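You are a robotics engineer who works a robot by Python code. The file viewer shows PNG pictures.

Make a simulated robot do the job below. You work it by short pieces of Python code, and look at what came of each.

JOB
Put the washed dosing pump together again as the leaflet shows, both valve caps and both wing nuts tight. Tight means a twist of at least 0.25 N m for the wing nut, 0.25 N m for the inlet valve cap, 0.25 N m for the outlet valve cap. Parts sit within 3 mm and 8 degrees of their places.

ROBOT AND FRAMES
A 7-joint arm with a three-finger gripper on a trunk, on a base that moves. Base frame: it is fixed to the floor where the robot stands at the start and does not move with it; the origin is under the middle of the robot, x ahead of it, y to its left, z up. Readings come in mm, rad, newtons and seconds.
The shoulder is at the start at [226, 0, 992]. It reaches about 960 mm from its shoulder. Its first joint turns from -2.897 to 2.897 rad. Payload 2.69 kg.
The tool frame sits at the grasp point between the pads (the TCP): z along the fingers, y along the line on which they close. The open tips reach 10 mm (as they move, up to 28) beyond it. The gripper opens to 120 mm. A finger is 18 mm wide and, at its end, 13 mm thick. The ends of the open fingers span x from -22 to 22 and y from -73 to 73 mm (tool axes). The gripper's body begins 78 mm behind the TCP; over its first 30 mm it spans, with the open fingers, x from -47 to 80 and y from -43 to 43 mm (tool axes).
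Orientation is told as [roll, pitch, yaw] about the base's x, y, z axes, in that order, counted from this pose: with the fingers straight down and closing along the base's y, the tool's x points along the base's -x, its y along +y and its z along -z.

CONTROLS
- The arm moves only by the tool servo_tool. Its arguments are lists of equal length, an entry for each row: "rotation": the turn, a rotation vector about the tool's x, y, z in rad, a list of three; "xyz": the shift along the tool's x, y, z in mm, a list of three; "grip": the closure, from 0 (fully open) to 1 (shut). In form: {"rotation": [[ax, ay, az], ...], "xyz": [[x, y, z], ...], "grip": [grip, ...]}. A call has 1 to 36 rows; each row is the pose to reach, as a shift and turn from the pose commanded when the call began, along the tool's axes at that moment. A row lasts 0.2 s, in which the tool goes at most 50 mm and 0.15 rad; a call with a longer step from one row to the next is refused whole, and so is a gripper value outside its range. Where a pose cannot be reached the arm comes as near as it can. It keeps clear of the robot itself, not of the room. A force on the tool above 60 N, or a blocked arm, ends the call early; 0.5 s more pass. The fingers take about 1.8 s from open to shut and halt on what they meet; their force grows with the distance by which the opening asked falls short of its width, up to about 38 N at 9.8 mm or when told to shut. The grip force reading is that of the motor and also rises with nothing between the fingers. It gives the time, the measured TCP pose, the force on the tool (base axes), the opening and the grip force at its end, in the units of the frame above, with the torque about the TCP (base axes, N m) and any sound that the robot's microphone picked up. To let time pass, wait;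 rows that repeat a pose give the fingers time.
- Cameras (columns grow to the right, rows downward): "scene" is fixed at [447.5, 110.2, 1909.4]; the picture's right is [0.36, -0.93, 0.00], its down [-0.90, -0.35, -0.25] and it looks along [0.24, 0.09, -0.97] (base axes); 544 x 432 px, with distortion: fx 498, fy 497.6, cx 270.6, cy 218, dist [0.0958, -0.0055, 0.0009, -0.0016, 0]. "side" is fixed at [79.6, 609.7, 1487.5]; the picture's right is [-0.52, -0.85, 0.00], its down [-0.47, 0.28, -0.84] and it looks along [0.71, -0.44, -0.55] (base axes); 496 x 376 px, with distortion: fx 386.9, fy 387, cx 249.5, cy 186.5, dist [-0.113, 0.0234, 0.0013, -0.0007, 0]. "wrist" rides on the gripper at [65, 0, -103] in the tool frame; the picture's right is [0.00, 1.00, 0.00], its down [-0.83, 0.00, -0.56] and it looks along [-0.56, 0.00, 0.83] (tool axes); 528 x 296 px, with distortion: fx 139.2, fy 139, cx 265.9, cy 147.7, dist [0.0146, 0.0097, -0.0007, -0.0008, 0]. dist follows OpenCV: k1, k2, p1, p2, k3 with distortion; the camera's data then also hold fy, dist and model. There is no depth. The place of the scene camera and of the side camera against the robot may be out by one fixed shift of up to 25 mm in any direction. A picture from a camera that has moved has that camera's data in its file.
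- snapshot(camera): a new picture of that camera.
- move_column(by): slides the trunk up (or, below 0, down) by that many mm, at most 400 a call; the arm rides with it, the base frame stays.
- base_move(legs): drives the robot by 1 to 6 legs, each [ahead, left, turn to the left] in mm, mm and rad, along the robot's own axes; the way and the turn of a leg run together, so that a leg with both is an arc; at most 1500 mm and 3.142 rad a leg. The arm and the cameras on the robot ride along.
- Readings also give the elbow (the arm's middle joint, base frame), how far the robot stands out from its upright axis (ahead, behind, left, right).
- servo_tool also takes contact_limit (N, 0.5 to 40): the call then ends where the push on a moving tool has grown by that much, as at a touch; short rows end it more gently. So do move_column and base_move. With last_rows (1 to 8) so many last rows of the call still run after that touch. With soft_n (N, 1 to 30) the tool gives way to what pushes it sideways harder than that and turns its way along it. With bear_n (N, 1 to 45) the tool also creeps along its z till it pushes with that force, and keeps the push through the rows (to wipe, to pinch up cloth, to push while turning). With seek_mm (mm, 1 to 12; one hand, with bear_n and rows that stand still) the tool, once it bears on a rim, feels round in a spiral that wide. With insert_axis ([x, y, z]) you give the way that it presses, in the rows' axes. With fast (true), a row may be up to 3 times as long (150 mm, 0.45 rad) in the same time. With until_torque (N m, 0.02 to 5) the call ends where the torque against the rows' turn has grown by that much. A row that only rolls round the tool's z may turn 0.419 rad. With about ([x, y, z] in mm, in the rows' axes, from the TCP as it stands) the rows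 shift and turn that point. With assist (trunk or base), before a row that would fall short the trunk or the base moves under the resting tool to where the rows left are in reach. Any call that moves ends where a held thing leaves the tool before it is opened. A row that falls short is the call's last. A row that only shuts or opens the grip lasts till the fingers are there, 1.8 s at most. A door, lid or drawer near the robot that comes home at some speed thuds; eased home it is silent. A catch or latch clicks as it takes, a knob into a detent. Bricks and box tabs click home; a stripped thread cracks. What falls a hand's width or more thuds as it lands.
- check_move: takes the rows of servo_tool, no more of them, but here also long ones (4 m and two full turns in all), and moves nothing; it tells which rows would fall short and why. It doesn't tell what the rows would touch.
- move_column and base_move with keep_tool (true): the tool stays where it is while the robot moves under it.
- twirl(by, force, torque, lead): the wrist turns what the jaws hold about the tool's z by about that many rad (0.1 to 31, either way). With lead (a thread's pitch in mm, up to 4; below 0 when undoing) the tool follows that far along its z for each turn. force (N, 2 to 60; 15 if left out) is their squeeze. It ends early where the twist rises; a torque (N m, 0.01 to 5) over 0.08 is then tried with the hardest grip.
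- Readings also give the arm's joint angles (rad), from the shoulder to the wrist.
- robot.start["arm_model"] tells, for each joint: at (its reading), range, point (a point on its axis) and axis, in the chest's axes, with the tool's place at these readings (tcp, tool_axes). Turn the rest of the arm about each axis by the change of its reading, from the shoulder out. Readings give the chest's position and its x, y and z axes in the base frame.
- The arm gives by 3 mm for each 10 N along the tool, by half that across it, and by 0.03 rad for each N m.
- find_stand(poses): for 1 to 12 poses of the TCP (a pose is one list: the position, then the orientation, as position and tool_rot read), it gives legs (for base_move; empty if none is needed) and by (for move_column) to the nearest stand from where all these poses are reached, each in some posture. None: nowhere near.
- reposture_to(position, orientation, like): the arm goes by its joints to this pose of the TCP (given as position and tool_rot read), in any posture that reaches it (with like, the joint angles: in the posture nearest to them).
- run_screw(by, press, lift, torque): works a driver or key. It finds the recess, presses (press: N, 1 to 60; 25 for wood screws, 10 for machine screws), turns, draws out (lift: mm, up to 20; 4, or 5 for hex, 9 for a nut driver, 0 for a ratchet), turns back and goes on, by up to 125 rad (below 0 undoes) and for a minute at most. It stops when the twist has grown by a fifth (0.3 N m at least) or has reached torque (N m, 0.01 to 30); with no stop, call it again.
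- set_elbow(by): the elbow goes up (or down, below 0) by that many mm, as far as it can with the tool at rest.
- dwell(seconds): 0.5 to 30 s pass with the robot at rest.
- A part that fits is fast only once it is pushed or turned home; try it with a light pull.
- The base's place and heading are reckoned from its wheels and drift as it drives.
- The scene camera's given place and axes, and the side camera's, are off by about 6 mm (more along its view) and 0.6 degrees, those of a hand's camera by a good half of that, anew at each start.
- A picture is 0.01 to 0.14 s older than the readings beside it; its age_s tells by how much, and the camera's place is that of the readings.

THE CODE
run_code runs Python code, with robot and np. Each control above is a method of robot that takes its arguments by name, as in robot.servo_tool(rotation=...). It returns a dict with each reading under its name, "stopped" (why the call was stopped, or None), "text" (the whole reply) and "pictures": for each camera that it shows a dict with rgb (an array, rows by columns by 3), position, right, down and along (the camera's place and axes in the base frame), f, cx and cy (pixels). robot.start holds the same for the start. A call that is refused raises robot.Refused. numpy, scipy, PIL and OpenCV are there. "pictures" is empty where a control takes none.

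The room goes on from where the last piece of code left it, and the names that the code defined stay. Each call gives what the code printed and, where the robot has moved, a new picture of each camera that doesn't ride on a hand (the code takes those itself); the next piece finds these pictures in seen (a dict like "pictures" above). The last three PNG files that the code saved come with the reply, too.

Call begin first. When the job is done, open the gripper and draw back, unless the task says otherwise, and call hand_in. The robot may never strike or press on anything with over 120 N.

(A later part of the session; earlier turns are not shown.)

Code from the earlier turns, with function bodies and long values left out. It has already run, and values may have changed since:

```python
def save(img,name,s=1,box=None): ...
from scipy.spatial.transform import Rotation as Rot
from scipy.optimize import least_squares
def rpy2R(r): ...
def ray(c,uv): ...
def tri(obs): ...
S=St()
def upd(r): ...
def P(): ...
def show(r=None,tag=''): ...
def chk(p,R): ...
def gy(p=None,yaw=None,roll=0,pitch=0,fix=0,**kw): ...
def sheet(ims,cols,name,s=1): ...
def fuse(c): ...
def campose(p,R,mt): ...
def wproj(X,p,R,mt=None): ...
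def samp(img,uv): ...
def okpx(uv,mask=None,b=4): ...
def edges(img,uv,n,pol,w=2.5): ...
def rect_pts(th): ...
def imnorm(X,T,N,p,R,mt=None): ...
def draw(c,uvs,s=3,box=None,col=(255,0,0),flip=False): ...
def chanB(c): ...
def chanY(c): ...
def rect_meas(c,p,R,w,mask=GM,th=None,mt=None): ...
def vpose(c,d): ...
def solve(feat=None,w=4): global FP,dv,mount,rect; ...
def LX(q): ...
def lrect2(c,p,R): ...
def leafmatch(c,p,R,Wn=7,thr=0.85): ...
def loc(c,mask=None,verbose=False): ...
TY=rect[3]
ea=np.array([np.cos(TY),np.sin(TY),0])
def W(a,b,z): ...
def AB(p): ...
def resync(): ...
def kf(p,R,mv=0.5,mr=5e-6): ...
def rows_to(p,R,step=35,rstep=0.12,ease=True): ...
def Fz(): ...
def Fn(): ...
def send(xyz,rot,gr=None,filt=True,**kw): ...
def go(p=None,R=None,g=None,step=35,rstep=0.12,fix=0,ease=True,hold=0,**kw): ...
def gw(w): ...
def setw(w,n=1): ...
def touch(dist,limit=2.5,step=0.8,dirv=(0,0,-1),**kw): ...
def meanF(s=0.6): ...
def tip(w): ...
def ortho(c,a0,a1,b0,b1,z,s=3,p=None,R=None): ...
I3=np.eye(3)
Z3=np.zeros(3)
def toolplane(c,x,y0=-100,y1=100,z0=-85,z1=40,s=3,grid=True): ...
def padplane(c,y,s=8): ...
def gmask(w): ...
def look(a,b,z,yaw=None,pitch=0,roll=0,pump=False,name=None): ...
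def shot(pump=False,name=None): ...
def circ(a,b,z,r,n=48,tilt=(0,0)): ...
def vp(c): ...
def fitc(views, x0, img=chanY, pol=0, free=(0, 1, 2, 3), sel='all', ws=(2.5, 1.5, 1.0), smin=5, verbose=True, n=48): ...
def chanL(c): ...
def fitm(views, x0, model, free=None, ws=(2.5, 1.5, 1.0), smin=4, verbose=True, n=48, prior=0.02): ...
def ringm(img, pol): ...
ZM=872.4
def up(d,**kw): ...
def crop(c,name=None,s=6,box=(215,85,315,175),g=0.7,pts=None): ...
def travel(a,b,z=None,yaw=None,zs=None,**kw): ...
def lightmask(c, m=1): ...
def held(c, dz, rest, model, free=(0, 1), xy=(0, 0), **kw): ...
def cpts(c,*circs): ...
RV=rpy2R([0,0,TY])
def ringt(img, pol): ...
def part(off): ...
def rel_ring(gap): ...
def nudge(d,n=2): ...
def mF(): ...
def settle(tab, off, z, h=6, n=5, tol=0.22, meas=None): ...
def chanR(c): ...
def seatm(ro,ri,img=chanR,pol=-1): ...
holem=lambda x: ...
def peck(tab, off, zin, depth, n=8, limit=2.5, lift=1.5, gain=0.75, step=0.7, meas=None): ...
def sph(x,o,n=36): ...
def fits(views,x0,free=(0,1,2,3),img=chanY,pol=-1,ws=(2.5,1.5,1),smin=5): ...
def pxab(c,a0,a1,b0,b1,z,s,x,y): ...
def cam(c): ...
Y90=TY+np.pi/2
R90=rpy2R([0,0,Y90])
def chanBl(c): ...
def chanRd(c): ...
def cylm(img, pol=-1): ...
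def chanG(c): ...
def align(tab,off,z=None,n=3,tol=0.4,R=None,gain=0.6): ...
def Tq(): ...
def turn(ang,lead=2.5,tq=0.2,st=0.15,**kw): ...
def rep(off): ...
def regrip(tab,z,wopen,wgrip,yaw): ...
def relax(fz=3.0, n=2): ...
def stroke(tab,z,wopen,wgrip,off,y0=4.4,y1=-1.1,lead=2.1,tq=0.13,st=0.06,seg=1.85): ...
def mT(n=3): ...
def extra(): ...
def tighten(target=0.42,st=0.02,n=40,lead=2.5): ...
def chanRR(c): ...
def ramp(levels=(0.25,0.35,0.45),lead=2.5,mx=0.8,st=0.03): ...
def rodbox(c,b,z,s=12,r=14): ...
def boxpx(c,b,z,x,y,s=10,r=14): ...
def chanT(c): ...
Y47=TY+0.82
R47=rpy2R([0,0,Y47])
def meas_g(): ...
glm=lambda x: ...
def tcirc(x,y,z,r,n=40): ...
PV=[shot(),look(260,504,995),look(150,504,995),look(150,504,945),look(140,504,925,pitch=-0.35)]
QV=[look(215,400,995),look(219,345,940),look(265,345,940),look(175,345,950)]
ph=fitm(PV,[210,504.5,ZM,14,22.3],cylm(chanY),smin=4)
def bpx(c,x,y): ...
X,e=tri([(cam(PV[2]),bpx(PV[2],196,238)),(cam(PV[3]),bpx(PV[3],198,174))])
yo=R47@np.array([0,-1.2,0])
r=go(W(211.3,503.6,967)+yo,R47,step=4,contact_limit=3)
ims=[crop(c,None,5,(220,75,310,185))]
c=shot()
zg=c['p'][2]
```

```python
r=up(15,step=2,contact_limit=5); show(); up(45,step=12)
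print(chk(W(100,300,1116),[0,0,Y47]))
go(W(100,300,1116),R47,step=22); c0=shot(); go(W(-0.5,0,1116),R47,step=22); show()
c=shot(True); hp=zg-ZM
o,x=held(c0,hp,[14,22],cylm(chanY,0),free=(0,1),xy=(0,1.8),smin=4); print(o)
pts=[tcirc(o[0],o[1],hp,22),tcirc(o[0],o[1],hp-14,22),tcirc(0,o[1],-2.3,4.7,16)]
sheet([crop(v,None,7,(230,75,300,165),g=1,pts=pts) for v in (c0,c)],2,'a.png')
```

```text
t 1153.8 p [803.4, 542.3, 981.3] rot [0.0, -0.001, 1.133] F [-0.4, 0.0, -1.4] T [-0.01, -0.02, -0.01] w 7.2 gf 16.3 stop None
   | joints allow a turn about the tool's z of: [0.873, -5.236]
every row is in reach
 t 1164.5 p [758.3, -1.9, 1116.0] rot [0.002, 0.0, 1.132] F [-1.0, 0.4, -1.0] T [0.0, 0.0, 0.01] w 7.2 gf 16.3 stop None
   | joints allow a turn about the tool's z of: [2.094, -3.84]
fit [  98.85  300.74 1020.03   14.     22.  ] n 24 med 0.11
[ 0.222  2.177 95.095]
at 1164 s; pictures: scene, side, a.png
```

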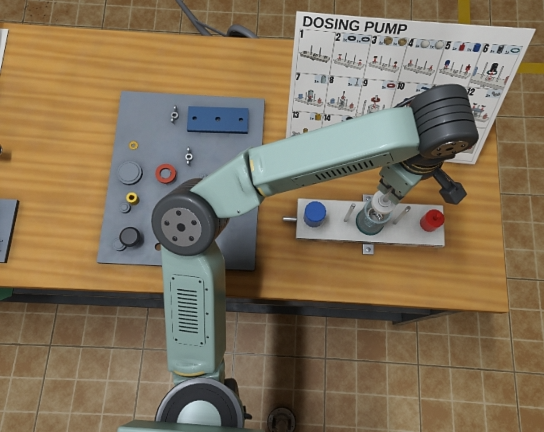

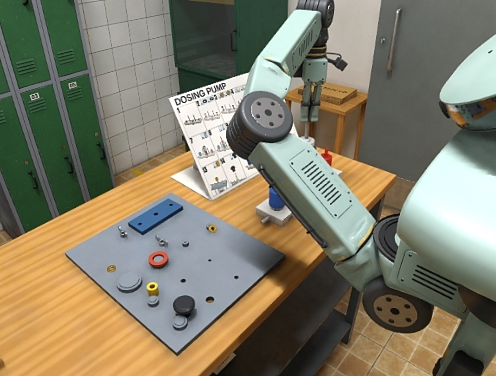

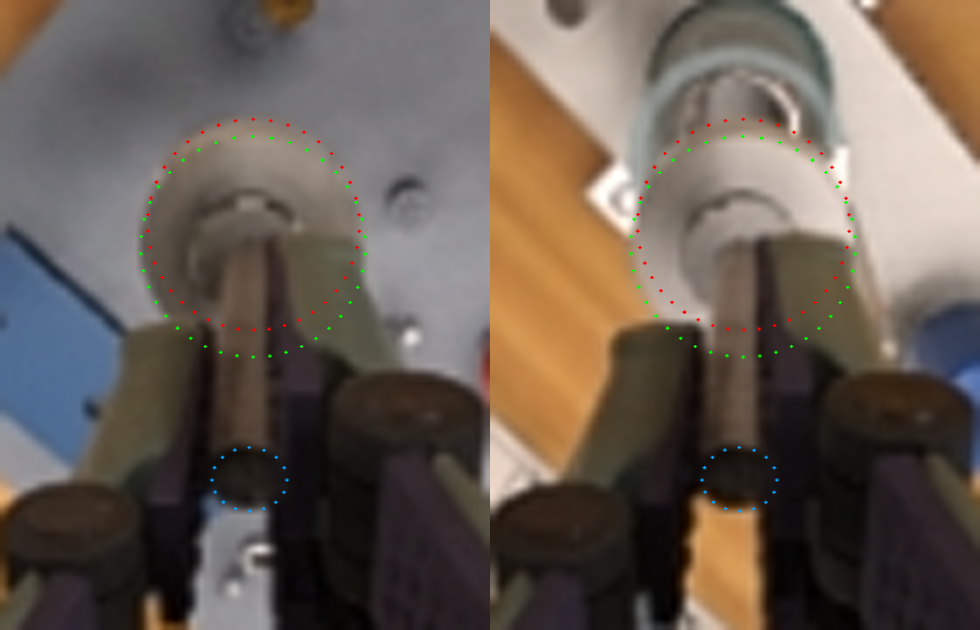

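```python
off=np.array([0.15,2.1,hp]); GC=np.array([-0.3,0.0])
c=align(GC,off,975.5+hp,R=R47,tol=0.5,n=3)
hit=touch(36,limit=2,step=0.8); c,q=part(off); print(hit,q)
if q[2]>950: ok,c,q=peck(GC,off,950,32,n=7,limit=2,step=0.9)
show(); crop(c,'a.png',7,(230,75,300,165),g=1);
```

```text
align: part [ -0.86   1.12 976.32] err [ 0.56 -1.12] rpy [   0.3    1.9 1134.1]
  align: part [ -1.08  -0.05 977.34] err [0.78 0.05] rpy [   0.7    1.  1134. ]
  align: part [ -1.04   0.05 977.29] err [ 0.74 -0.05] rpy [   0.7    0.9 1134.1]
  align: part [ -1.04   0.09 977.26] err [ 0.74 -0.09] rpy [   0.7    0.9 1134. ]
True [ -0.59    0.14  947.719]
 t 1175.9 p [757.5, -0.9, 1043.6] rot [0.002, 0.0, 1.132] F [0.0, 0.6, -1.0] T [0.01, 0.02, 0.02] w 7.2 gf 15.9 stop stopped in row 36: the force on the tool changed by as much as was asked; the commanded pose now lies on the row's line, as far along as the tool got
   | joints allow a turn about the tool's z of: [2.094, -3.84]
   | stopped in row 36: the force on the tool changed by as much as was asked; the commanded pose now lies on the row's line, as far along as the tool got
at 1176 s; pictures: scene, side, a.png
```

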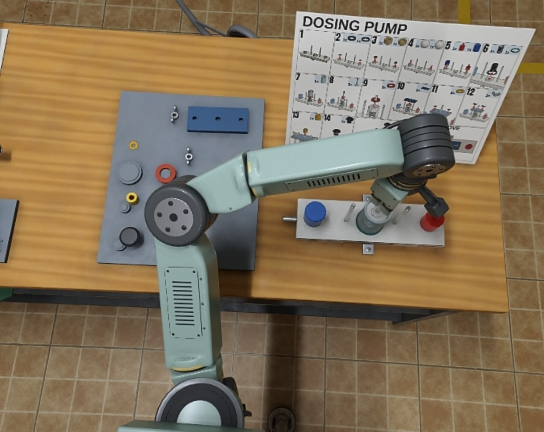

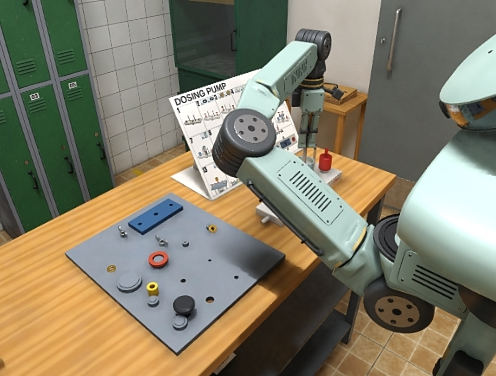

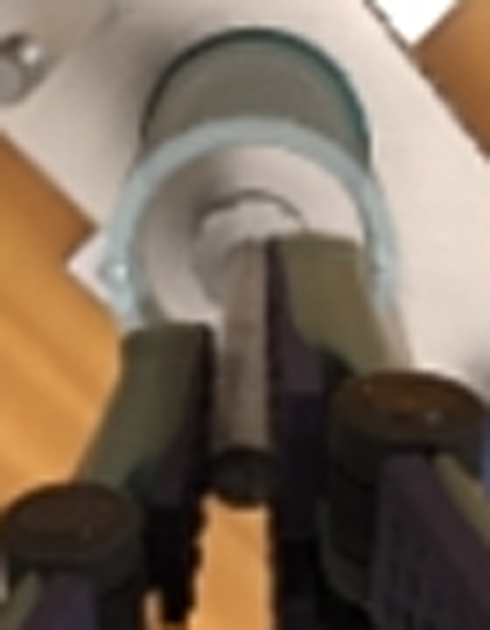

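```python
for i in range(5):
    nudge((0,0,-0.8),1); f=mF(); c,q=part(off); print(f,q)
    if f[2]>4: break
for i in range(6):
    nudge((0,0,0.8),1); f=mF(); c,q=part(off); print(f,q)
    if f[2]<0.8: break
setw(22); resync(); c=shot(True); ims=[crop(c,None,5,(225,75,305,165),g=1)]
r=go(W(-0.5,-0.5,1090),R47,step=6,contact_limit=3); assert not r['stopped']
gy(None,TY); setw(120)
V=[look(55,0,1065,pump=True),look(-45,0,1065,pump=True),look(0,0,1065,pump=True)]
ims+=[ortho(c,-45,45,-40,40,1045,5) for c in V]; sheet(ims,4,'a.png')
```

```text
[0.14  0.301 1.58 ] [ -0.6     0.091 947.621]
[0.255 0.59  2.66 ] [ -0.585   0.125 947.649]
[0.085 0.424 4.65 ] [ -0.701   0.245 947.443]
[0.541 0.014 2.87 ] [ -0.751   0.275 947.482]
[0.122 0.118 0.37 ] [ -0.805   0.261 947.484]
at 1191 s; pictures: scene, side, a.png
```

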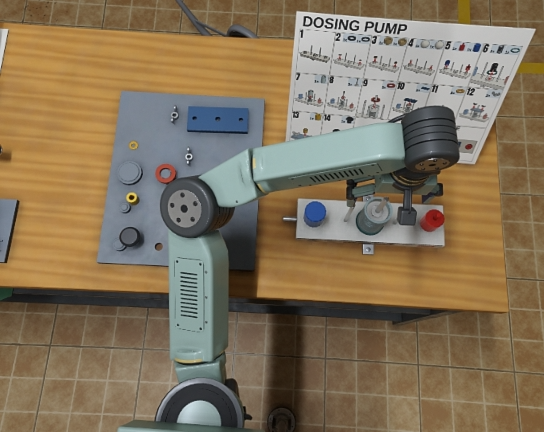

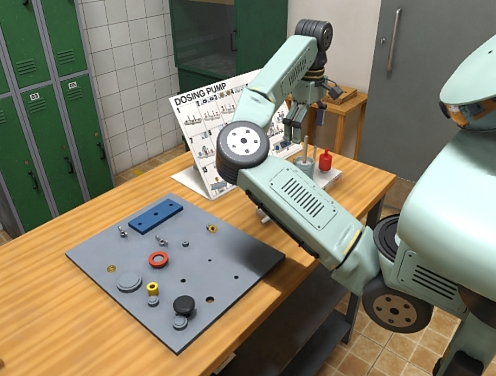

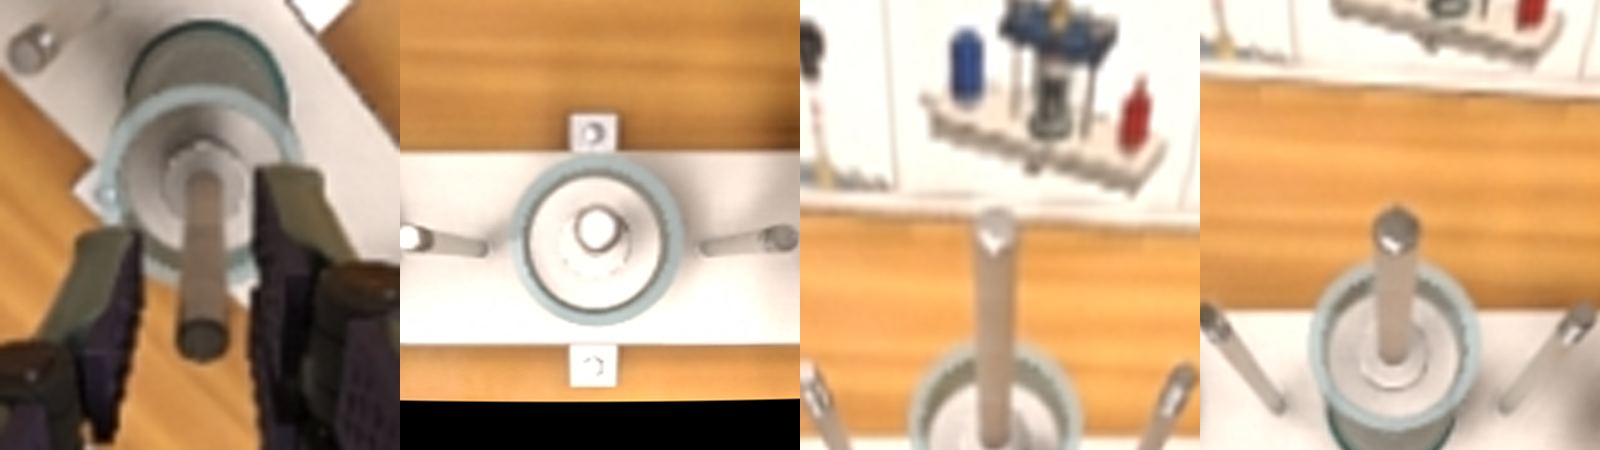

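```python
ZS=1095
go(W(0,0,ZS)); setw(30); travel(85.6,443.8,930); go(W(85.6,443.8,920),RV,fix=1)
hit=touch(9,limit=1.5,step=0.5); c=shot(); print(hit,'top',c['p'][2]-tip(30),P()[2]-tip(30),S.C[2]-tip(30)); ztop=c['p'][2]-tip(30)
up(5,step=3); setw(58); c=shot(); c['mask']=lightmask(c); x=fitm([c],[85.6,444.5,882.4,ztop-882.4,22.3],cylm(chanRd),free=(0,1,4))
x=fitm([c],[85.6,444.5,882.4,ztop-882.4,22.3,12.5],lambda x:[(x[0],x[1],x[2]+x[3],x[4],'far',-1,chanRR),(x[0],x[1],x[2],x[4],'near',-1,chanRR),(x[0],x[1],x[2]+x[3],x[5],'near',1,chanRR)],free=(0,1,3,4,5))
crop(c,'a.png',8,(225,85,305,165),g=0.7);
```

```text
True top 887.8978513202782 888.0 887.8978513202782
fit [ 85.32 444.56 882.4    5.5   22.05] n 51 med 0.3
fit [ 87.07 444.52 882.4    0.56  22.64  12.66] n 65 med 0.17
at 1206 s; pictures: scene, side, a.png
```

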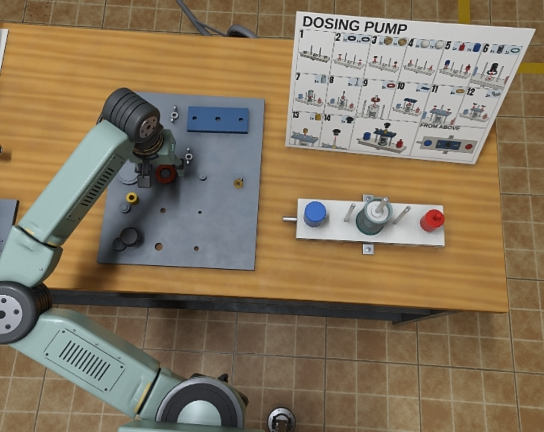

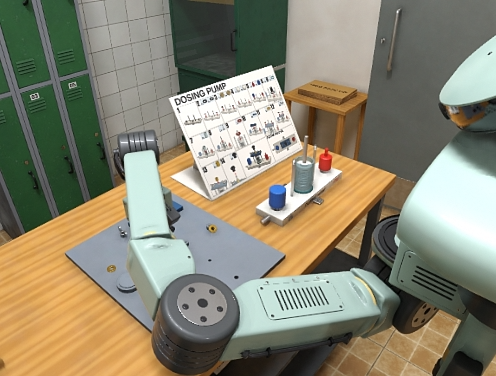

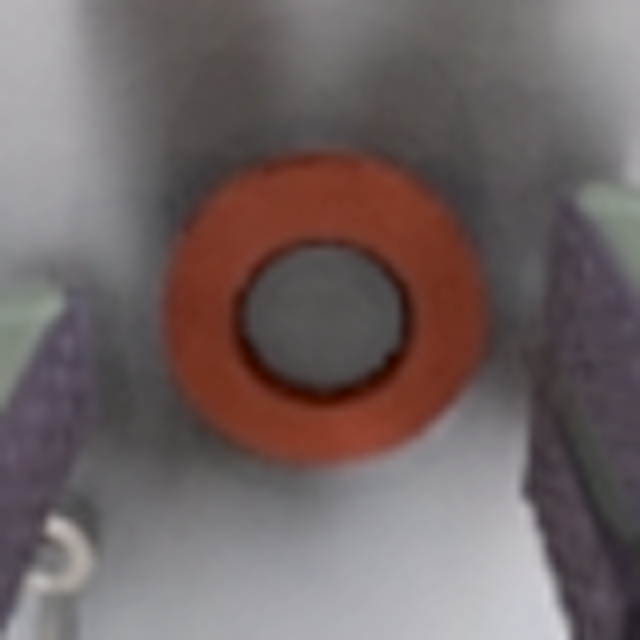

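```python
go(W(85.4,443.7,884.8+tip(44)),RV,step=2,fix=1); c=shot(); print(AB(c['p']),c['p'][2]-tip(44))
setw(50); setw(39.5,2); show(); c=shot(); zg=c['p'][2]; print(zg)
r=up(12,step=1.5,contact_limit=4); show(); assert S.r['gripper_width']>42
travel(-0.5,0,1090,yaw=Y47,zs=ZS); c=shot(True)
o,x=held(c,zg-882.4,[6,22,12.5,0,0],ringt(chanG,1),free=(0,1,3,4,5),smin=8); print(o)
o2,x2=held(c,zg-882.4,[6,22,12.5,0,0],ringt(chanG,1),free=(0,1,4,5,6),smin=8); print(o2)
crop(c,'a.png',8,(225,80,305,165),g=1,pts=cpts(c,(x[0],x[1],x[2]+x[3],x[4]),(x[0],x[1],x[2]+x[3],x[5])));
```

```text
[ 85.941 443.604 912.363] 884.8033409240347
 t 1209.3 p [700.6, 447.8, 913.5] rot [-0.004, 0.0, 0.314] F [0.4, -0.2, 1.5] T [-0.05, -0.02, 0.02] w 42.8 gf 10.5 stop None
   | mean force: [0.07, 0.07, 0.59]
   | joints allow a turn about the tool's z of: [0.349, -2.618]
912.8890894662982
 t 1212.4 p [700.5, 448.5, 924.4] rot [-0.004, 0.0, 0.314] F [-0.4, -0.5, 0.3] T [0.02, 0.01, -0.04] w 42.8 gf 10.1 stop None
   | joints allow a turn about the tool's z of: [0.349, -2.443]
fit [  -2.29    1.51 1058.63    5.91   21.69   12.71    0.      0.  ] n 84 med 0.06
[ 0.308  1.179 30.493]
fit [  -2.28    1.51 1058.63    6.     21.72   12.74   -0.01    0.  ] n 85 med 0.05
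[ 0.305  1.171 30.493]
at 1219 s; pictures: scene, side, a.png
```

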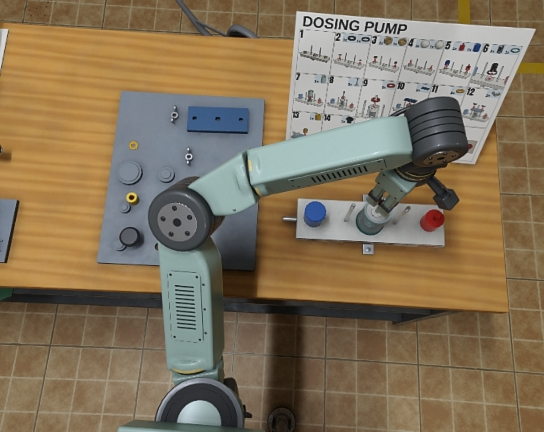

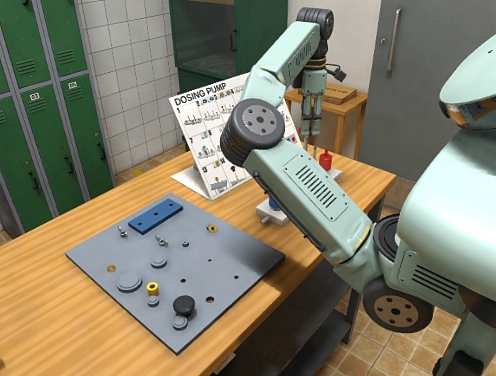

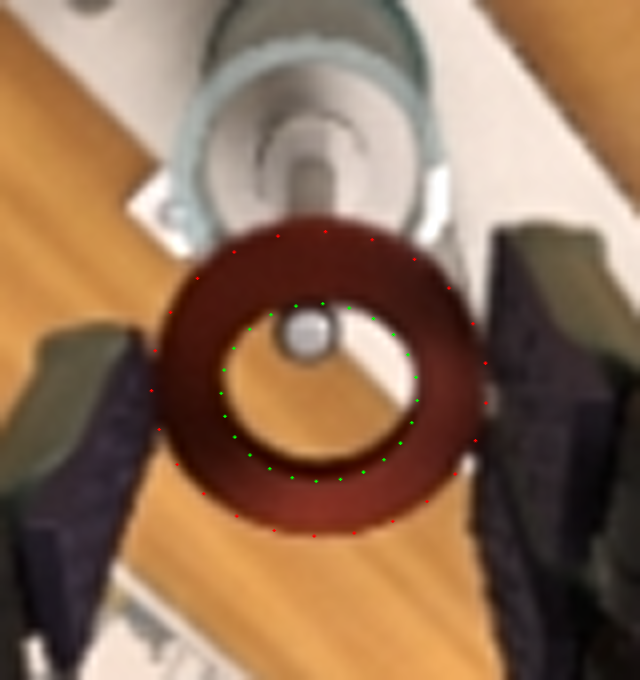

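```python
off=np.array([0.15,1.1,30.2])
c=align(GC,off,None,R=R47,tol=0.8,n=1)
hit=touch(S.C[2]-(975.5+30.2),limit=2.5,step=2.5); assert not hit
def meas_r():
    c,q=part(off); c2=dict(c); c2['mask']=lightmask(c)
    x=fitm([c2],[*GC,971.7,27.3],lambda x:[(*x[:4],'near',0,chanY)],free=(0,1),smin=4,verbose=False,ws=(1.5,1,1))
    print('    glass seen at',x[:2].round(2),'fused z',c['p0'][2]); return c,q
c=align(GC,off,None,R=R47,tol=0.5,n=2); meas_r()
hit=touch(9,limit=1.8,step=0.5); c,q=meas_r(); print(hit,q)
show(); crop(c,'a.png',8,(225,80,305,165),g=1);
```

```text
align: part [  -2.12    1.59 1058.92] err [ 1.82 -1.59] rpy [   3.3   -1.2 1140.2]
  align: part [  -0.35   -0.35 1060.27] err [0.05 0.35] rpy [   3.6   -1.9 1140.7]
  align: part [  0.91  -1.2  975.69] err [-1.21  1.2 ] rpy [   3.6   -1.8 1139.6]
  align: part [ -0.25  -0.13 975.55] err [-0.05  0.13] rpy [   3.6   -1.9 1139.8]
    glass seen at [-0.23 -0.56] fused z 1005.6059887681232
    glass seen at [-0.33 -0.1 ] fused z 1000.9602476713249
True [ -0.655   0.675 970.879]
 t 1230.6 p [756.7, -0.5, 1001.2] rot [0.004, -0.002, 1.138] F [0.2, 0.7, 0.1] T [-0.03, -0.03, -0.02] w 42.8 gf 10.2 stop stopped in row 13: the force on the tool changed by as much as was asked; the commanded pose now lies on the row's line, as far along as the tool got
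   | joints allow a turn about the tool's z of: [2.269, -3.84]
   | stopped in row 13: the force on the tool changed by as much as was asked; the commanded pose now lies on the row's line, as far along as the tool got
at 1231 s; pictures: scene, side, a.png
```

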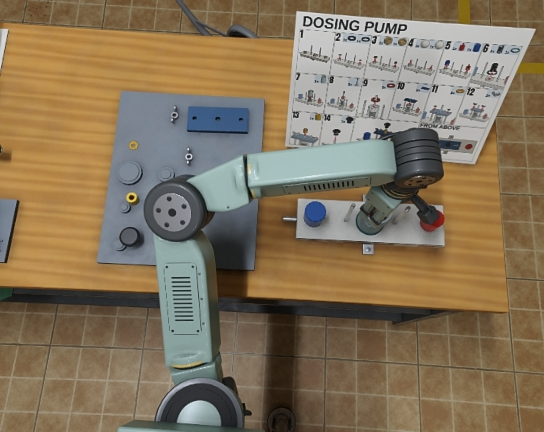

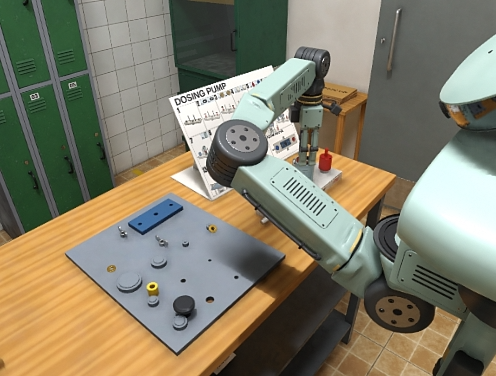

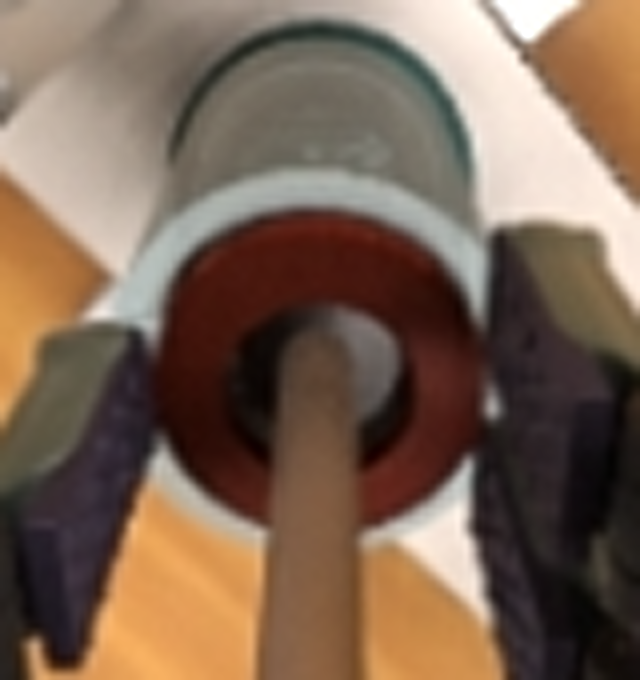

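```python
for i in range(3):
    e=GC-q[:2]; nudge((0.7*e[0],0.7*e[1],1.2),1); hit=touch(6,limit=1.8,step=0.5); c,q=meas_r(); print(hit,q,P()[2],S.r['wrist_force'],S.r['wrist_torque'])
o,x=held(c,30.2,[6,21.7,12.7,0,0],lambda x:[(x[0],x[1],x[2]+x[3],x[4],'far',1,chanG),(x[0],x[1],x[2],x[4],'near',1,chanG)],free=(0,1,3),smin=8); print(o)
crop(c,'a.png',8,(225,80,305,165),g=0.7,pts=cpts(c,(*GC,972,27.3),(*GC,972,23)));
```

```text
glass seen at [-0.28 -0.64] fused z 1000.896655439763
True [ -0.462  -0.818 970.836] 1001.3 [0.2, 1.0, -0.2] [0.03, 0.02, 0.0]
    glass seen at [-0.15 -0.44] fused z 1000.2780799768768
True [ -0.243   0.46  970.449] 1000.7 [0.5, -0.5, -0.1] [0.0, -0.04, -0.01]
    glass seen at [-0.48  0.15] fused z 1000.9902087465146
True [ -0.912   0.298 971.109] 1001.4 [-0.5, -0.5, 0.5] [-0.01, -0.03, 0.03]
fit [ -1.64  -0.5  971.11   6.8   21.7   12.7    0.     0.  ] n 34 med 0.11
[ 1.225  1.093 30.201]
at 1237 s; pictures: scene, side, a.png
```

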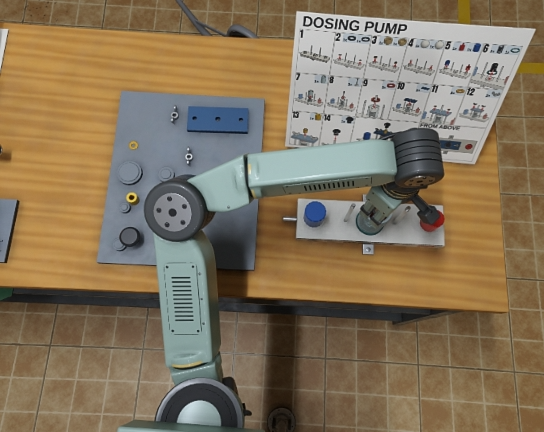

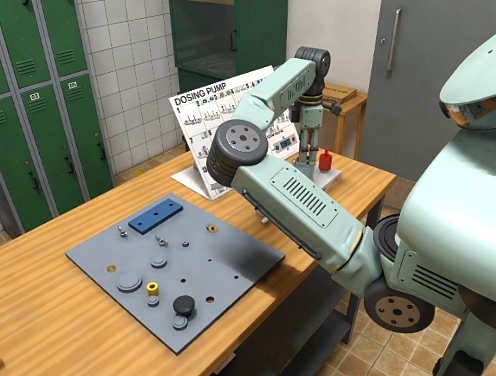

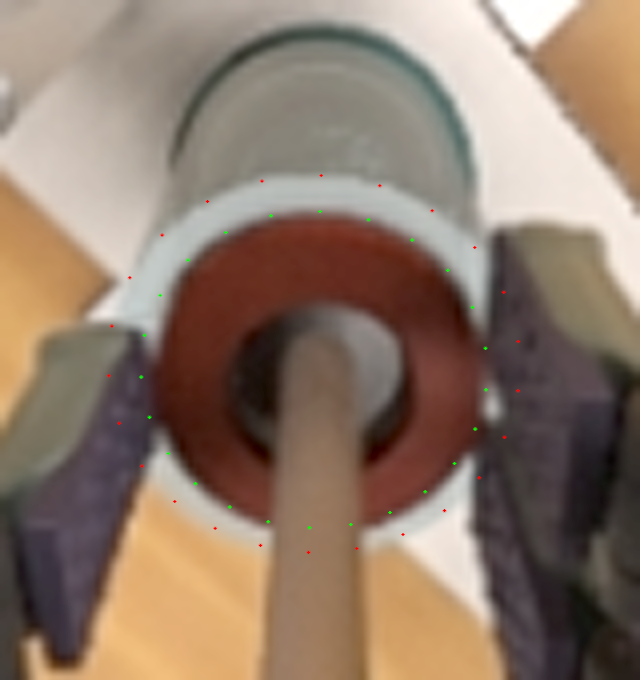

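```python
nudge((0.3,-0.1,0.7),1); setw(52); show(); resync(); c=shot(True); ims=[crop(c,None,5,(225,80,305,165),g=0.8)[:400]]
r=go(W(-0.5,-0.5,1090),R47,step=8,contact_limit=3); assert not r['stopped']
gy(None,TY); setw(120)
V=[look(55,0,1063,pump=True),look(-30,0,1063,pump=True),look(10,40,1063,pump=True),look(10,-40,1063,pump=True)]
fitm(V,[*GC,968,21.7,12.7,0,0],lambda x:[(x[0],x[1],x[2],x[3],'far',-1,chanRd,(x[5],x[6])),(x[0],x[1],x[2],x[4],'all',-1,chanG,(x[5],x[6]))],smin=8)
ims+=[ortho(c,-40,40,-40,40,968,5) for c in V[:3]]; sheet(ims,4,'a.png')
```

```text
t 1238.5 p [756.2, -2.2, 1002.7] rot [0.004, -0.002, 1.138] F [-1.6, -0.2, -0.1] T [-0.03, 0.04, -0.01] w 52.2 gf 0.5 stop None
   | mean force: [-0.4, -0.02, 0.03]
   | joints allow a turn about the tool's z of: [2.269, -3.84]
fit [ -0.59   0.75 966.41  21.79  11.62  -0.02   0.04] n 297 med 0.18
at 1253 s; pictures: scene, side, a.png
```

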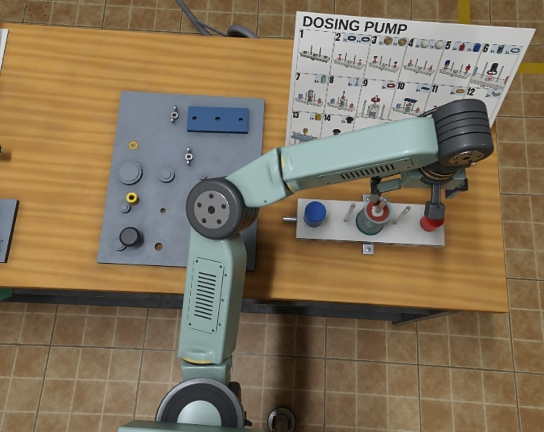

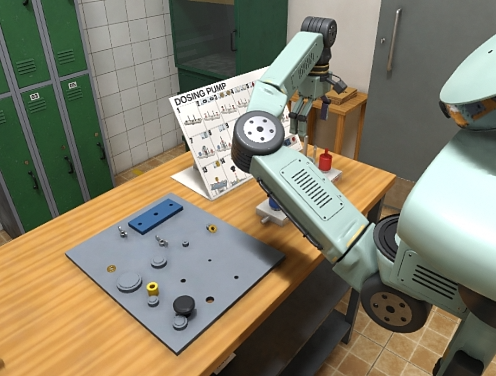

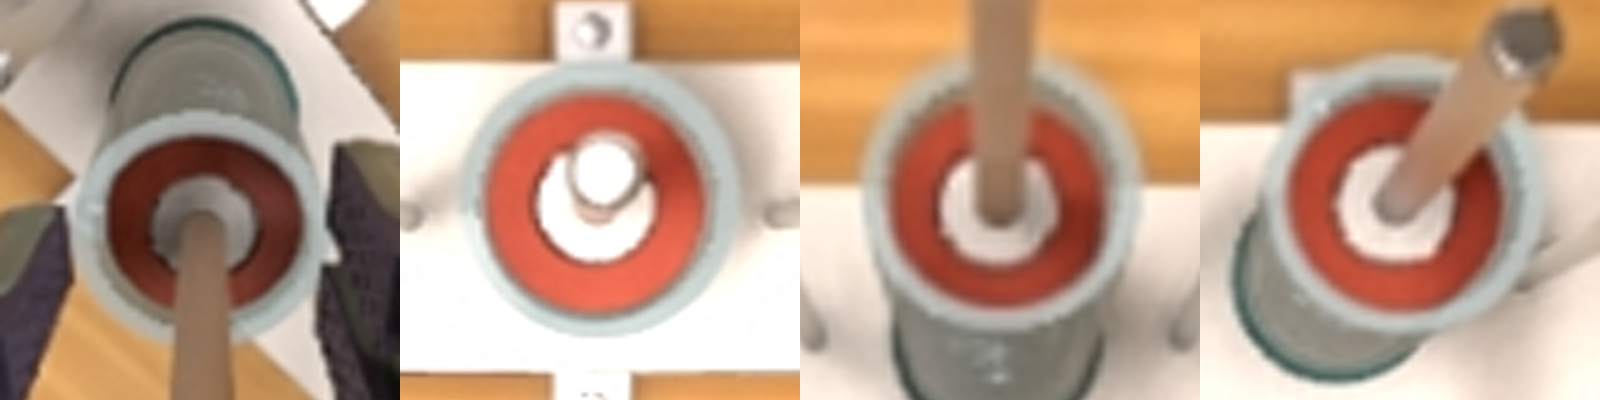

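```python
go(W(10,-40,ZS)); setw(84); travel(222,342,950,yaw=Y90)
print(S.r['elbow'],S.r['joint angles'])
QW=[shot(),look(222,390,950,yaw=Y90),look(222,342,925,yaw=Y90)]
for v in QW: v['mask']=lightmask(v,2)
def platem(x): # a,b,z,ang,spacing,r_out,r_mid
    u=np.array([-np.sin(x[3]),np.cos(x[3])])
    return [(x[0]+s*x[4]*u[0],x[1]+s*x[4]*u[1],x[2],x[6] if s==0 else x[5],'far',1,chanL) for s in(-1,0,1)]+[(x[0]+s*x[4]*u[0],x[1]+s*x[4]*u[1],x[2],x[6] if s==0 else x[5],'near',0,chanL) for s in(-1,0,1)]
pl=fitm(QV[1:]+QW,[222.6,342.3,882.4,0.018,52,5,5.8],platem,smin=3)
def plpts(x):
    u=np.array([-np.sin(x[3]),np.cos(x[3])]);v=np.array([np.cos(x[3]),np.sin(x[3])]); s=np.linspace(-1,1,15)
    L=[x[:2]+u*68*t+v*29*k for t in s for k in(-1,1)]+[x[:2]+u*68*k+v*29*t for t in s[::2] for k in(-1,1)]
    return np.array([W(*l,x[2]) for l in L])
sheet([draw(c,cpts(c,*[e[:4] for e in platem(pl)[:3]])+[wproj(plpts(pl),*vp(c))],4,(210,20,320,200)) for c in QW],3,'a.png')
```

```text
[512.9, 431.8, 1099.8] [-0.712, 1.85, 1.445, 1.169, 1.354, 1.792, 1.042]
fit [221.96 341.91 884.22   0.02  51.76   4.53   5.36] n 739 med 0.36
at 1263 s; pictures: scene, side, a.png
```

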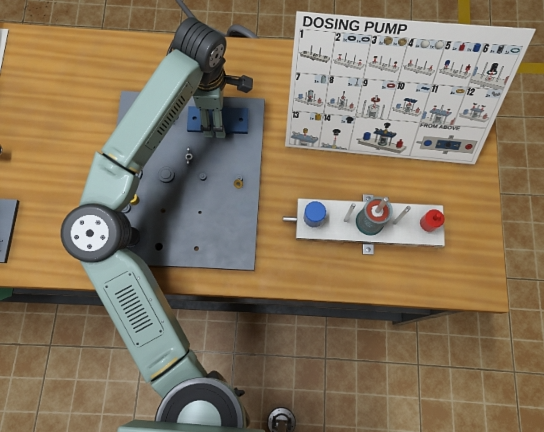

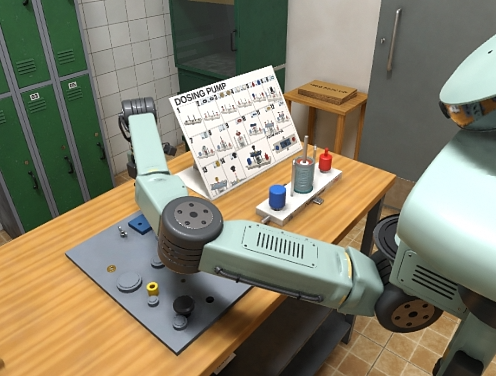

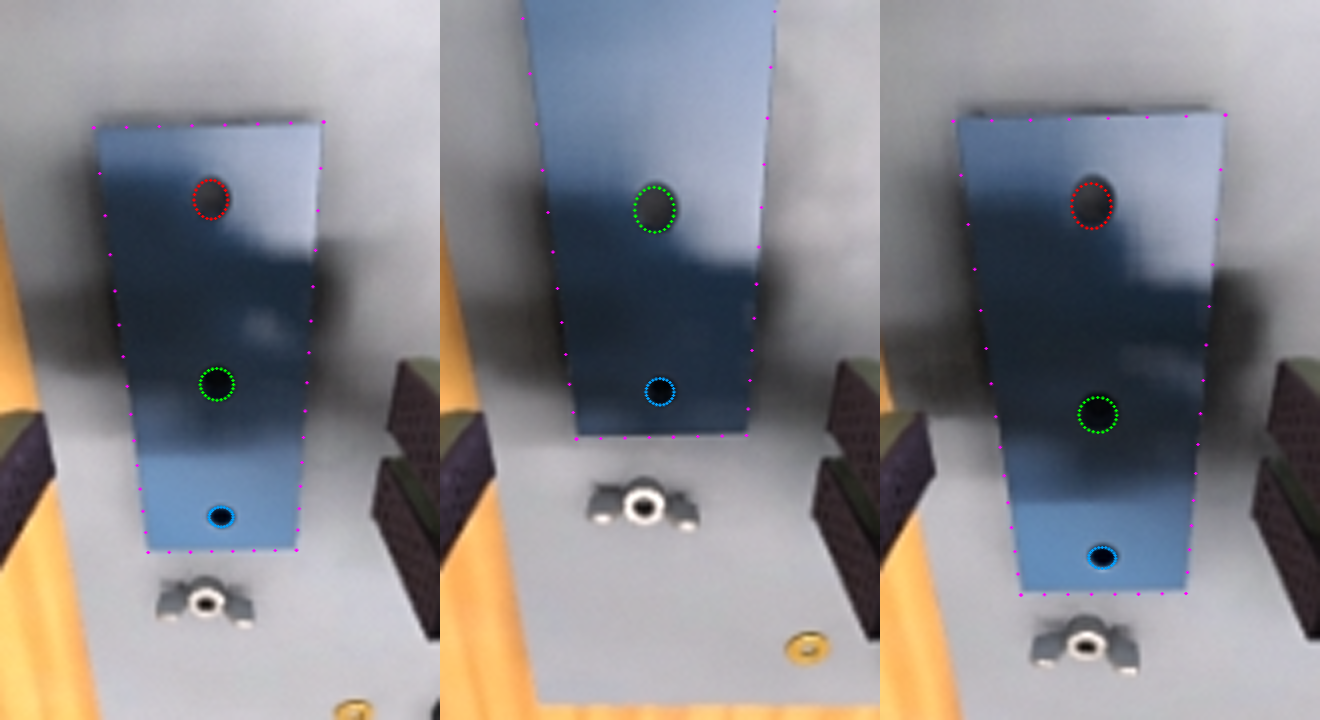

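```python
print(pl[3]); Rp=rpy2R([0,0,Y90+pl[3]])
setw(70); go(W(222.6,341.7,912),Rp); r=go(W(222.6,341.7,875+tip(58)),Rp,step=3,contact_limit=3); assert not r['stopped']
setw(63); setw(53,2); show(); setw(46,2); show(); c=shot(); zg=c['p'][2]; print(AB(c['p']))
r=up(12,step=2); show(); r=up(60,step=15)
print(chk(W(150,250,1090),[0,0,Y90]),chk(W(0,0,1090),[0,0,Y90]))
go(W(150,280,1090),R90,step=25); c0=shot(); go(W(-0.3,0,1090),R90,step=25,hold=1); show(); c=shot(True)
hq=zg-ZM
pts=[tcirc(s*52,0.7,hq-11.5,5.5 if s==0 else 4.6,16) for s in(-1,0,1)]
sheet([crop(v,None,5,(215,15,315,195),g=0.8,pts=pts) for v in (c0,c)],2,'a.png')
```

```text
0.022408478025489304
 t 1267.8 p [861.4, 394.0, 900.5] rot [-0.005, -0.004, 1.907] F [-0.1, -0.1, 1.8] T [0.0, 0.1, -0.02] w 57.8 gf 18.9 stop None
   | mean force: [0.02, -0.12, 0.04]
   | joints allow a turn about the tool's z of: [1.92, -4.014]
 t 1268.6 p [861.4, 394.0, 900.6] rot [-0.005, -0.004, 1.907] F [0.1, -0.2, -1.4] T [0.05, -0.06, 0.02] w 57.8 gf 37.1 stop None
   | mean force: [0.28, -0.12, -0.12]
   | joints allow a turn about the tool's z of: [1.92, -4.014]
[222.236 342.473 900.722]
 t 1271.1 p [861.1, 393.8, 913.1] rot [-0.005, -0.002, 1.907] F [0.4, -0.7, 0.1] T [-0.02, 0.0, -0.01] w 46.1 gf 0.1 stop None
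   | joints allow a turn about the tool's z of: [1.92, -4.014]
STOP: stopped in row 2: the held thing left the tool; the commanded pose is now the measured one
every row is in reach every row is in reach
 t 1279.2 p [756.5, 0.7, 1089.4] rot [-0.003, -0.002, 1.882] F [1.0, 0.1, 0.3] T [-0.01, -0.01, 0.02] w 46.1 gf 0.1 stop None
   | joints allow a turn about the tool's z of: [2.793, -3.142]
at 1279 s; pictures: scene, side, a.png
```

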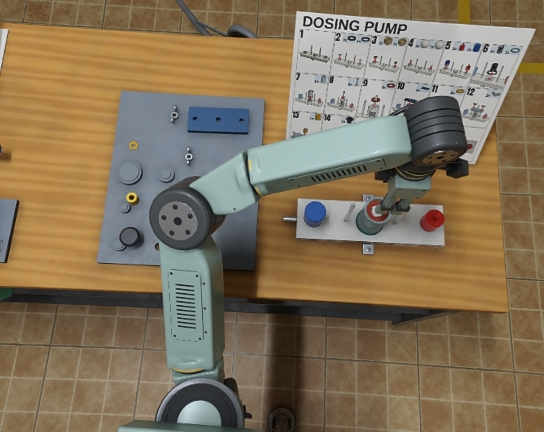

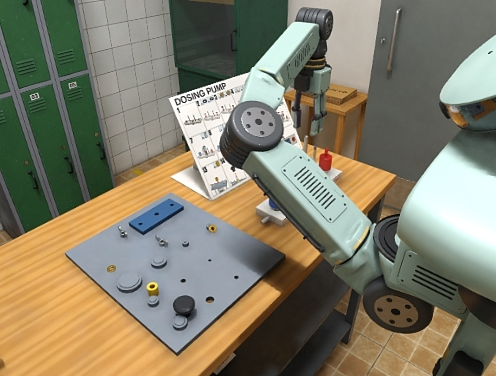

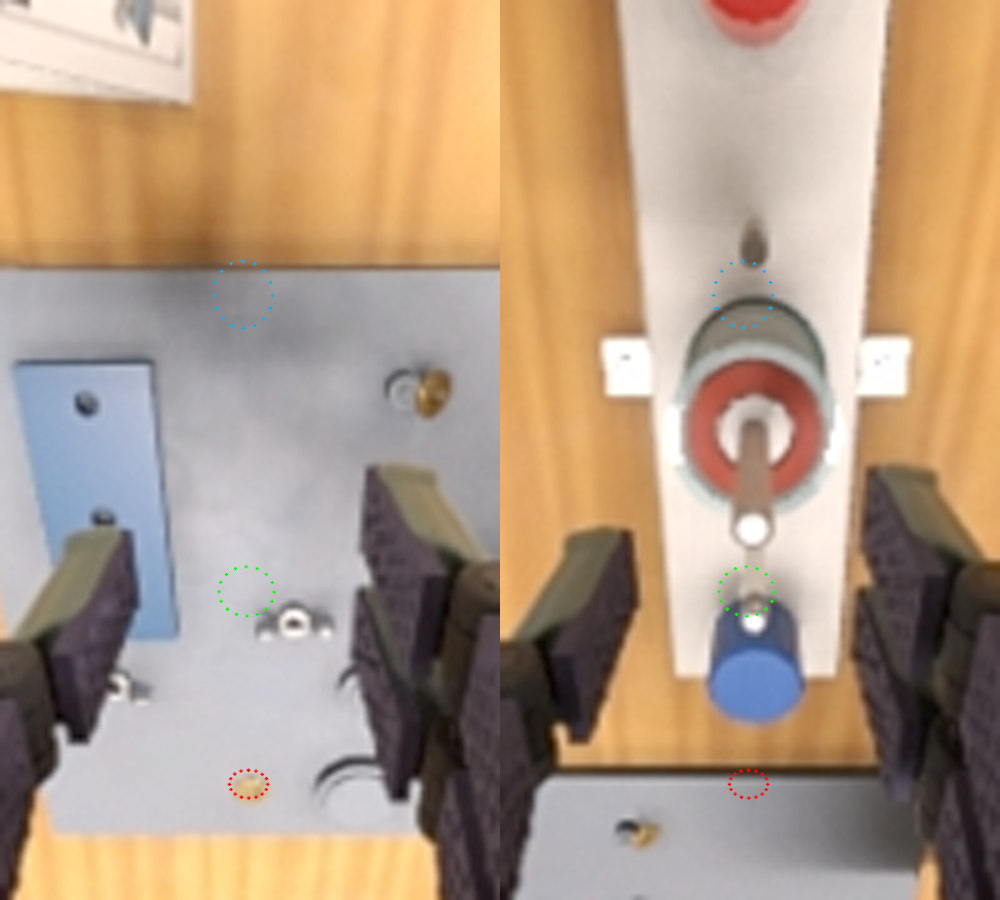

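```python
go(W(150,280,1090),R90); setw(84); go(W(222,342,950),R90)
QW=[shot(),look(222,390,950,yaw=Y90)]
gy(W(160,342,950),TY); QW+=[look(150,342,925),look(140,342,905,pitch=-0.5)]
for v in QW: v['mask']=lightmask(v,2)
c=QW[3]; u=wproj(W(215,342,880),*vp(c))[0].astype(int)
pl=fitm(QW,[222,342,883,0.02,52,4.7,5.5],platem,smin=3); print(pl[3])
p2=pl.copy(); p2[2]=ZM
im=crop(c,None,7,(u[0]-75,u[1]-30,u[0]+75,u[1]+30),g=0.7,pts=[wproj(plpts(pl),*vp(c)),wproj(plpts(p2),*vp(c))])[::-1,::-1]; save(im,'a.png')
```

```text
fit [220.92 341.09 883.92   0.02  51.59   4.08   5.21] n 504 med 0.3
0.022341064468330164
at 1294 s; pictures: scene, side, a.png
```

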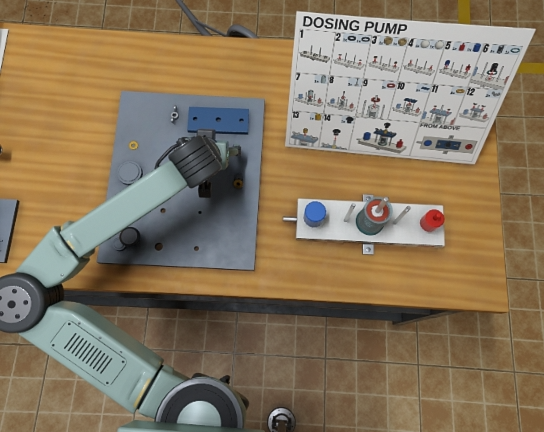

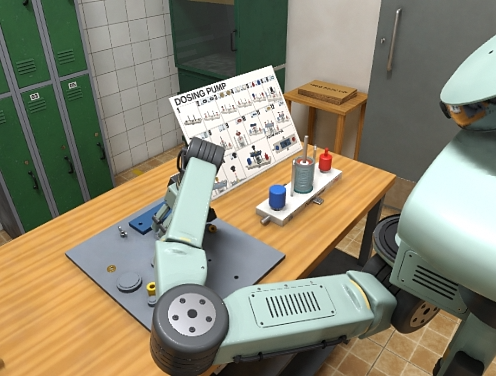

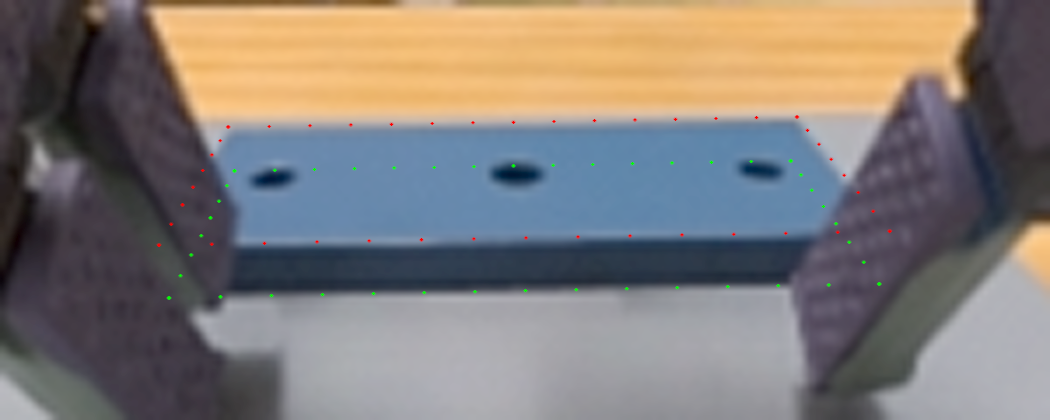

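```python
go(W(150,342,950),RV); gy(W(221.6,341,950),Y90+pl[3]); setw(68)
go(W(221.6,341,905),Rp,step=5,contact_limit=3,fix=1); hit=touch(10,limit=2,step=0.6); print(hit,S.C[2]-tip(68))
nudge((0,0,1.6),1); setw(63); setw(54,3); show(); c=shot(); zg=c['p'][2]; print(AB(c['p'])); ims=[crop(c,None,3,(200,15,330,195),g=0.8)]
for i in range(6):
    nudge((0,0,1.0),1); print(mF(),Tq(),S.r['gripper_width'],S.r['gripper_force'],P()[2],S.r['stopped'])
    if i in(2,5): c=shot(); ims.append(crop(c,None,3,(200,15,330,195),g=0.8))
    if S.r['gripper_width']<56: break
sheet(ims,3,'a.png')
```

```text
True 873.2050453415441
 t 1310.5 p [861.4, 390.7, 901.2] rot [0.0, 0.001, 1.905] F [0.6, 0.3, -0.2] T [-0.04, 0.04, -0.03] w 57.8 gf 14.9 stop None
   | mean force: [-0.24, 0.12, 0.43]
   | joints allow a turn about the tool's z of: [1.92, -4.014]
[221.431 340.176 900.313]
[ 0.072  0.124 -1.84 ] [ 0.01  -0.035  0.02 ] 57.8 15.3 901.2 None
[ 0.163 -0.211 -2.18 ] [ 0.025 -0.019 -0.01 ] 57.8 14.8 902.2 None
[ 0.293 -0.295 -2.05 ] [-0.006 -0.019  0.   ] 57.8 15.1 902.2 None
[-0.103 -0.156 -1.75 ] [-0.016  0.016  0.01 ] 57.8 14.8 903.5 None
[-0.359 -0.136 -2.35 ] [-0.003  0.022  0.   ] 57.8 15.0 903.2 None
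[ 0.109 -0.214 -2.41 ] [0.019 0.025 0.   ] 57.8 15.1 904.9 None
at 1315 s; pictures: scene, side, a.png
```

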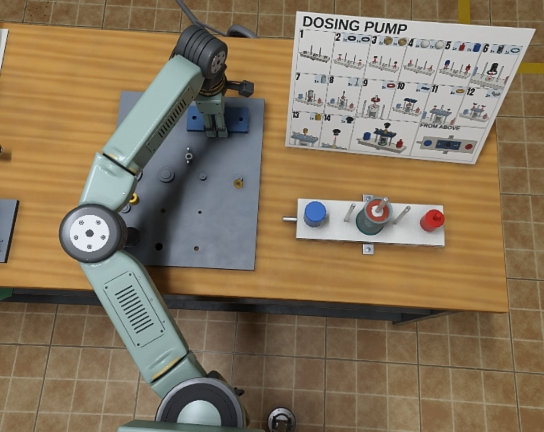

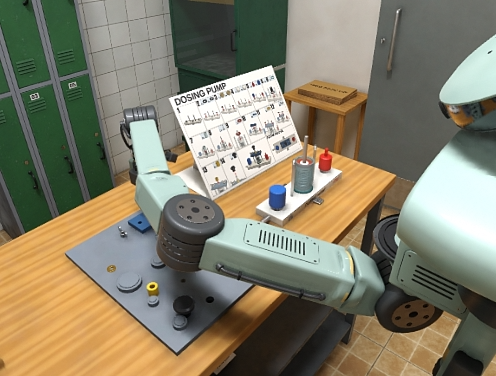

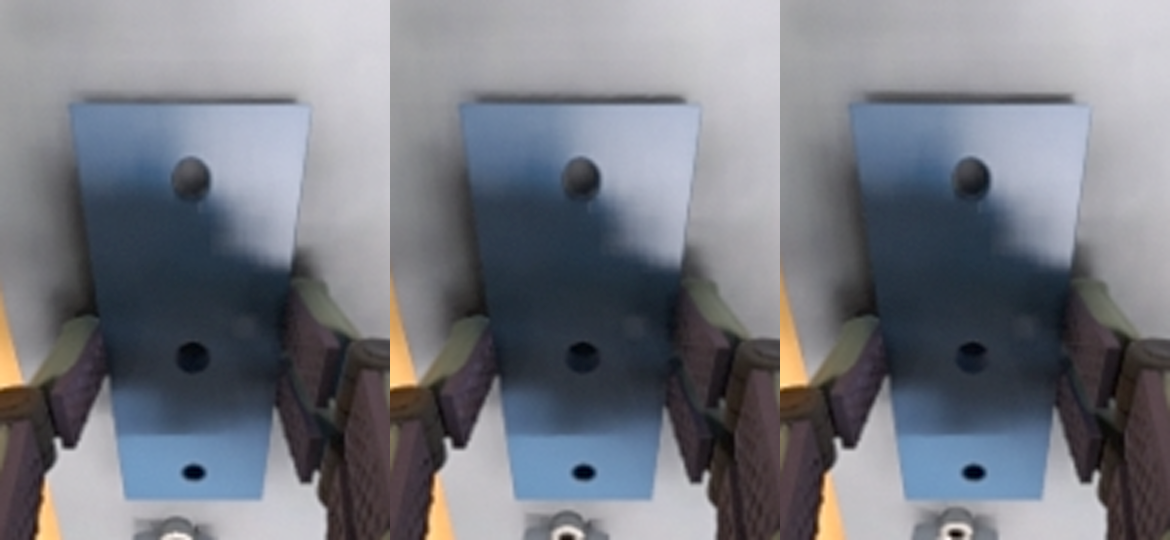

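```python
def plate_in_hand(c,x0=None,free=(0,1,2,3,4,5),verbose=True):
    # x,y,z(top),rot z, slope x, slope y in tool frame; fits top-face outline and holes
    x=np.array([0,0.7,zg-883.2,0,0,0.] if x0 is None else x0); mk=lightmask(c,2); free=list(free)
    s=np.linspace(-0.95,0.95,25); s2=np.linspace(-0.85,0.85,11); t=np.linspace(0,2*np.pi,20,endpoint=False)
    L=[(68*u,29*k,0,k,0) for u in s for k in(-1,1)]+[(68*k,29*u,k,0,0) for u in s2 for k in(-1,1)]
    L+=[(k*52+r*np.cos(a),r*np.sin(a),np.cos(a),np.sin(a),1) for k,r in((-1,HR),(0,HC),(1,HR)) for a in t]
    L=np.array(L)
    def pts(x):
        Rm=Rot.from_euler('xyz',[x[5],-x[4],x[3]]).as_matrix(); z=np.zeros(len(L))
        return np.c_[L[:,:2],z]@Rm.T+x[:3],np.c_[-L[:,3],L[:,2],z]@Rm.T,np.c_[L[:,2:4],z]@Rm.T
    img=c['rgb'].astype(float)
    for w in(2,1.2,1):
        X,T,N=pts(x); uv,n=imnorm(X,T,N,Z3,I3); m_,sc=edges(chanRR(c),uv,n,0,w); ok=okpx(uv,mk)&(sc>8); k=np.where(ok)[0]
        def f(y):
            xx=x.copy(); xx[free]=y; return np.r_[((wproj(pts(xx)[0][k],Z3,I3)-m_[k])*n[k]).sum(1),xx[4:6]*20]
        s_=least_squares(f,x[free],loss='soft_l1',f_scale=0.2,x_scale='jac'); x[free]=s_.x
    if verbose: print('  plate in hand',x[:3].round(2),(x[3:]*1000).round(1),len(k),np.median(np.abs(s_.fun)).round(2))
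    return x,wproj(pts(x)[0],Z3,I3)
HR,HC=4.8,5.6
x,u=plate_in_hand(shot())
upd(robot.dwell(seconds=15)); show(); x,u=plate_in_hand(shot())
for d in [(0,8,0),(6,-8,0),(-6,0,0)]: nudge(d,2)
show(); c=shot(); x,u=plate_in_hand(c)
crop(c,'a.png',4,(200,15,330,195),g=0.8,pts=[u]);
```

```text
plate in hand [-0.84  0.61 16.41] [ 2.8 -0.7 10.6] 95 0.19
 t 1329.7 p [862.3, 391.8, 904.8] rot [0.0, 0.001, 1.905] F [0.3, -0.1, -2.6] T [0.01, -0.03, -0.01] w 57.8 gf 15.7 stop None
   | mean force: [0.01, 0.02, -2.34]
  plate in hand [-0.84  0.51 16.38] [ 0.8 -0.6  9.4] 96 0.16
 t 1332.5 p [862.2, 391.9, 905.6] rot [0.0, 0.001, 1.904] F [0.1, -0.8, -1.1] T [0.01, -0.03, -0.01] w 57.8 gf 15.8 stop None
   | mean force: [-0.31, -0.05, -2.0]
   | joints allow a turn about the tool's z of: [1.92, -4.014]
  plate in hand [-0.84  0.51 16.52] [1.1 0.9 7. ] 98 0.17
at 1333 s; pictures: scene, side, a.png
```

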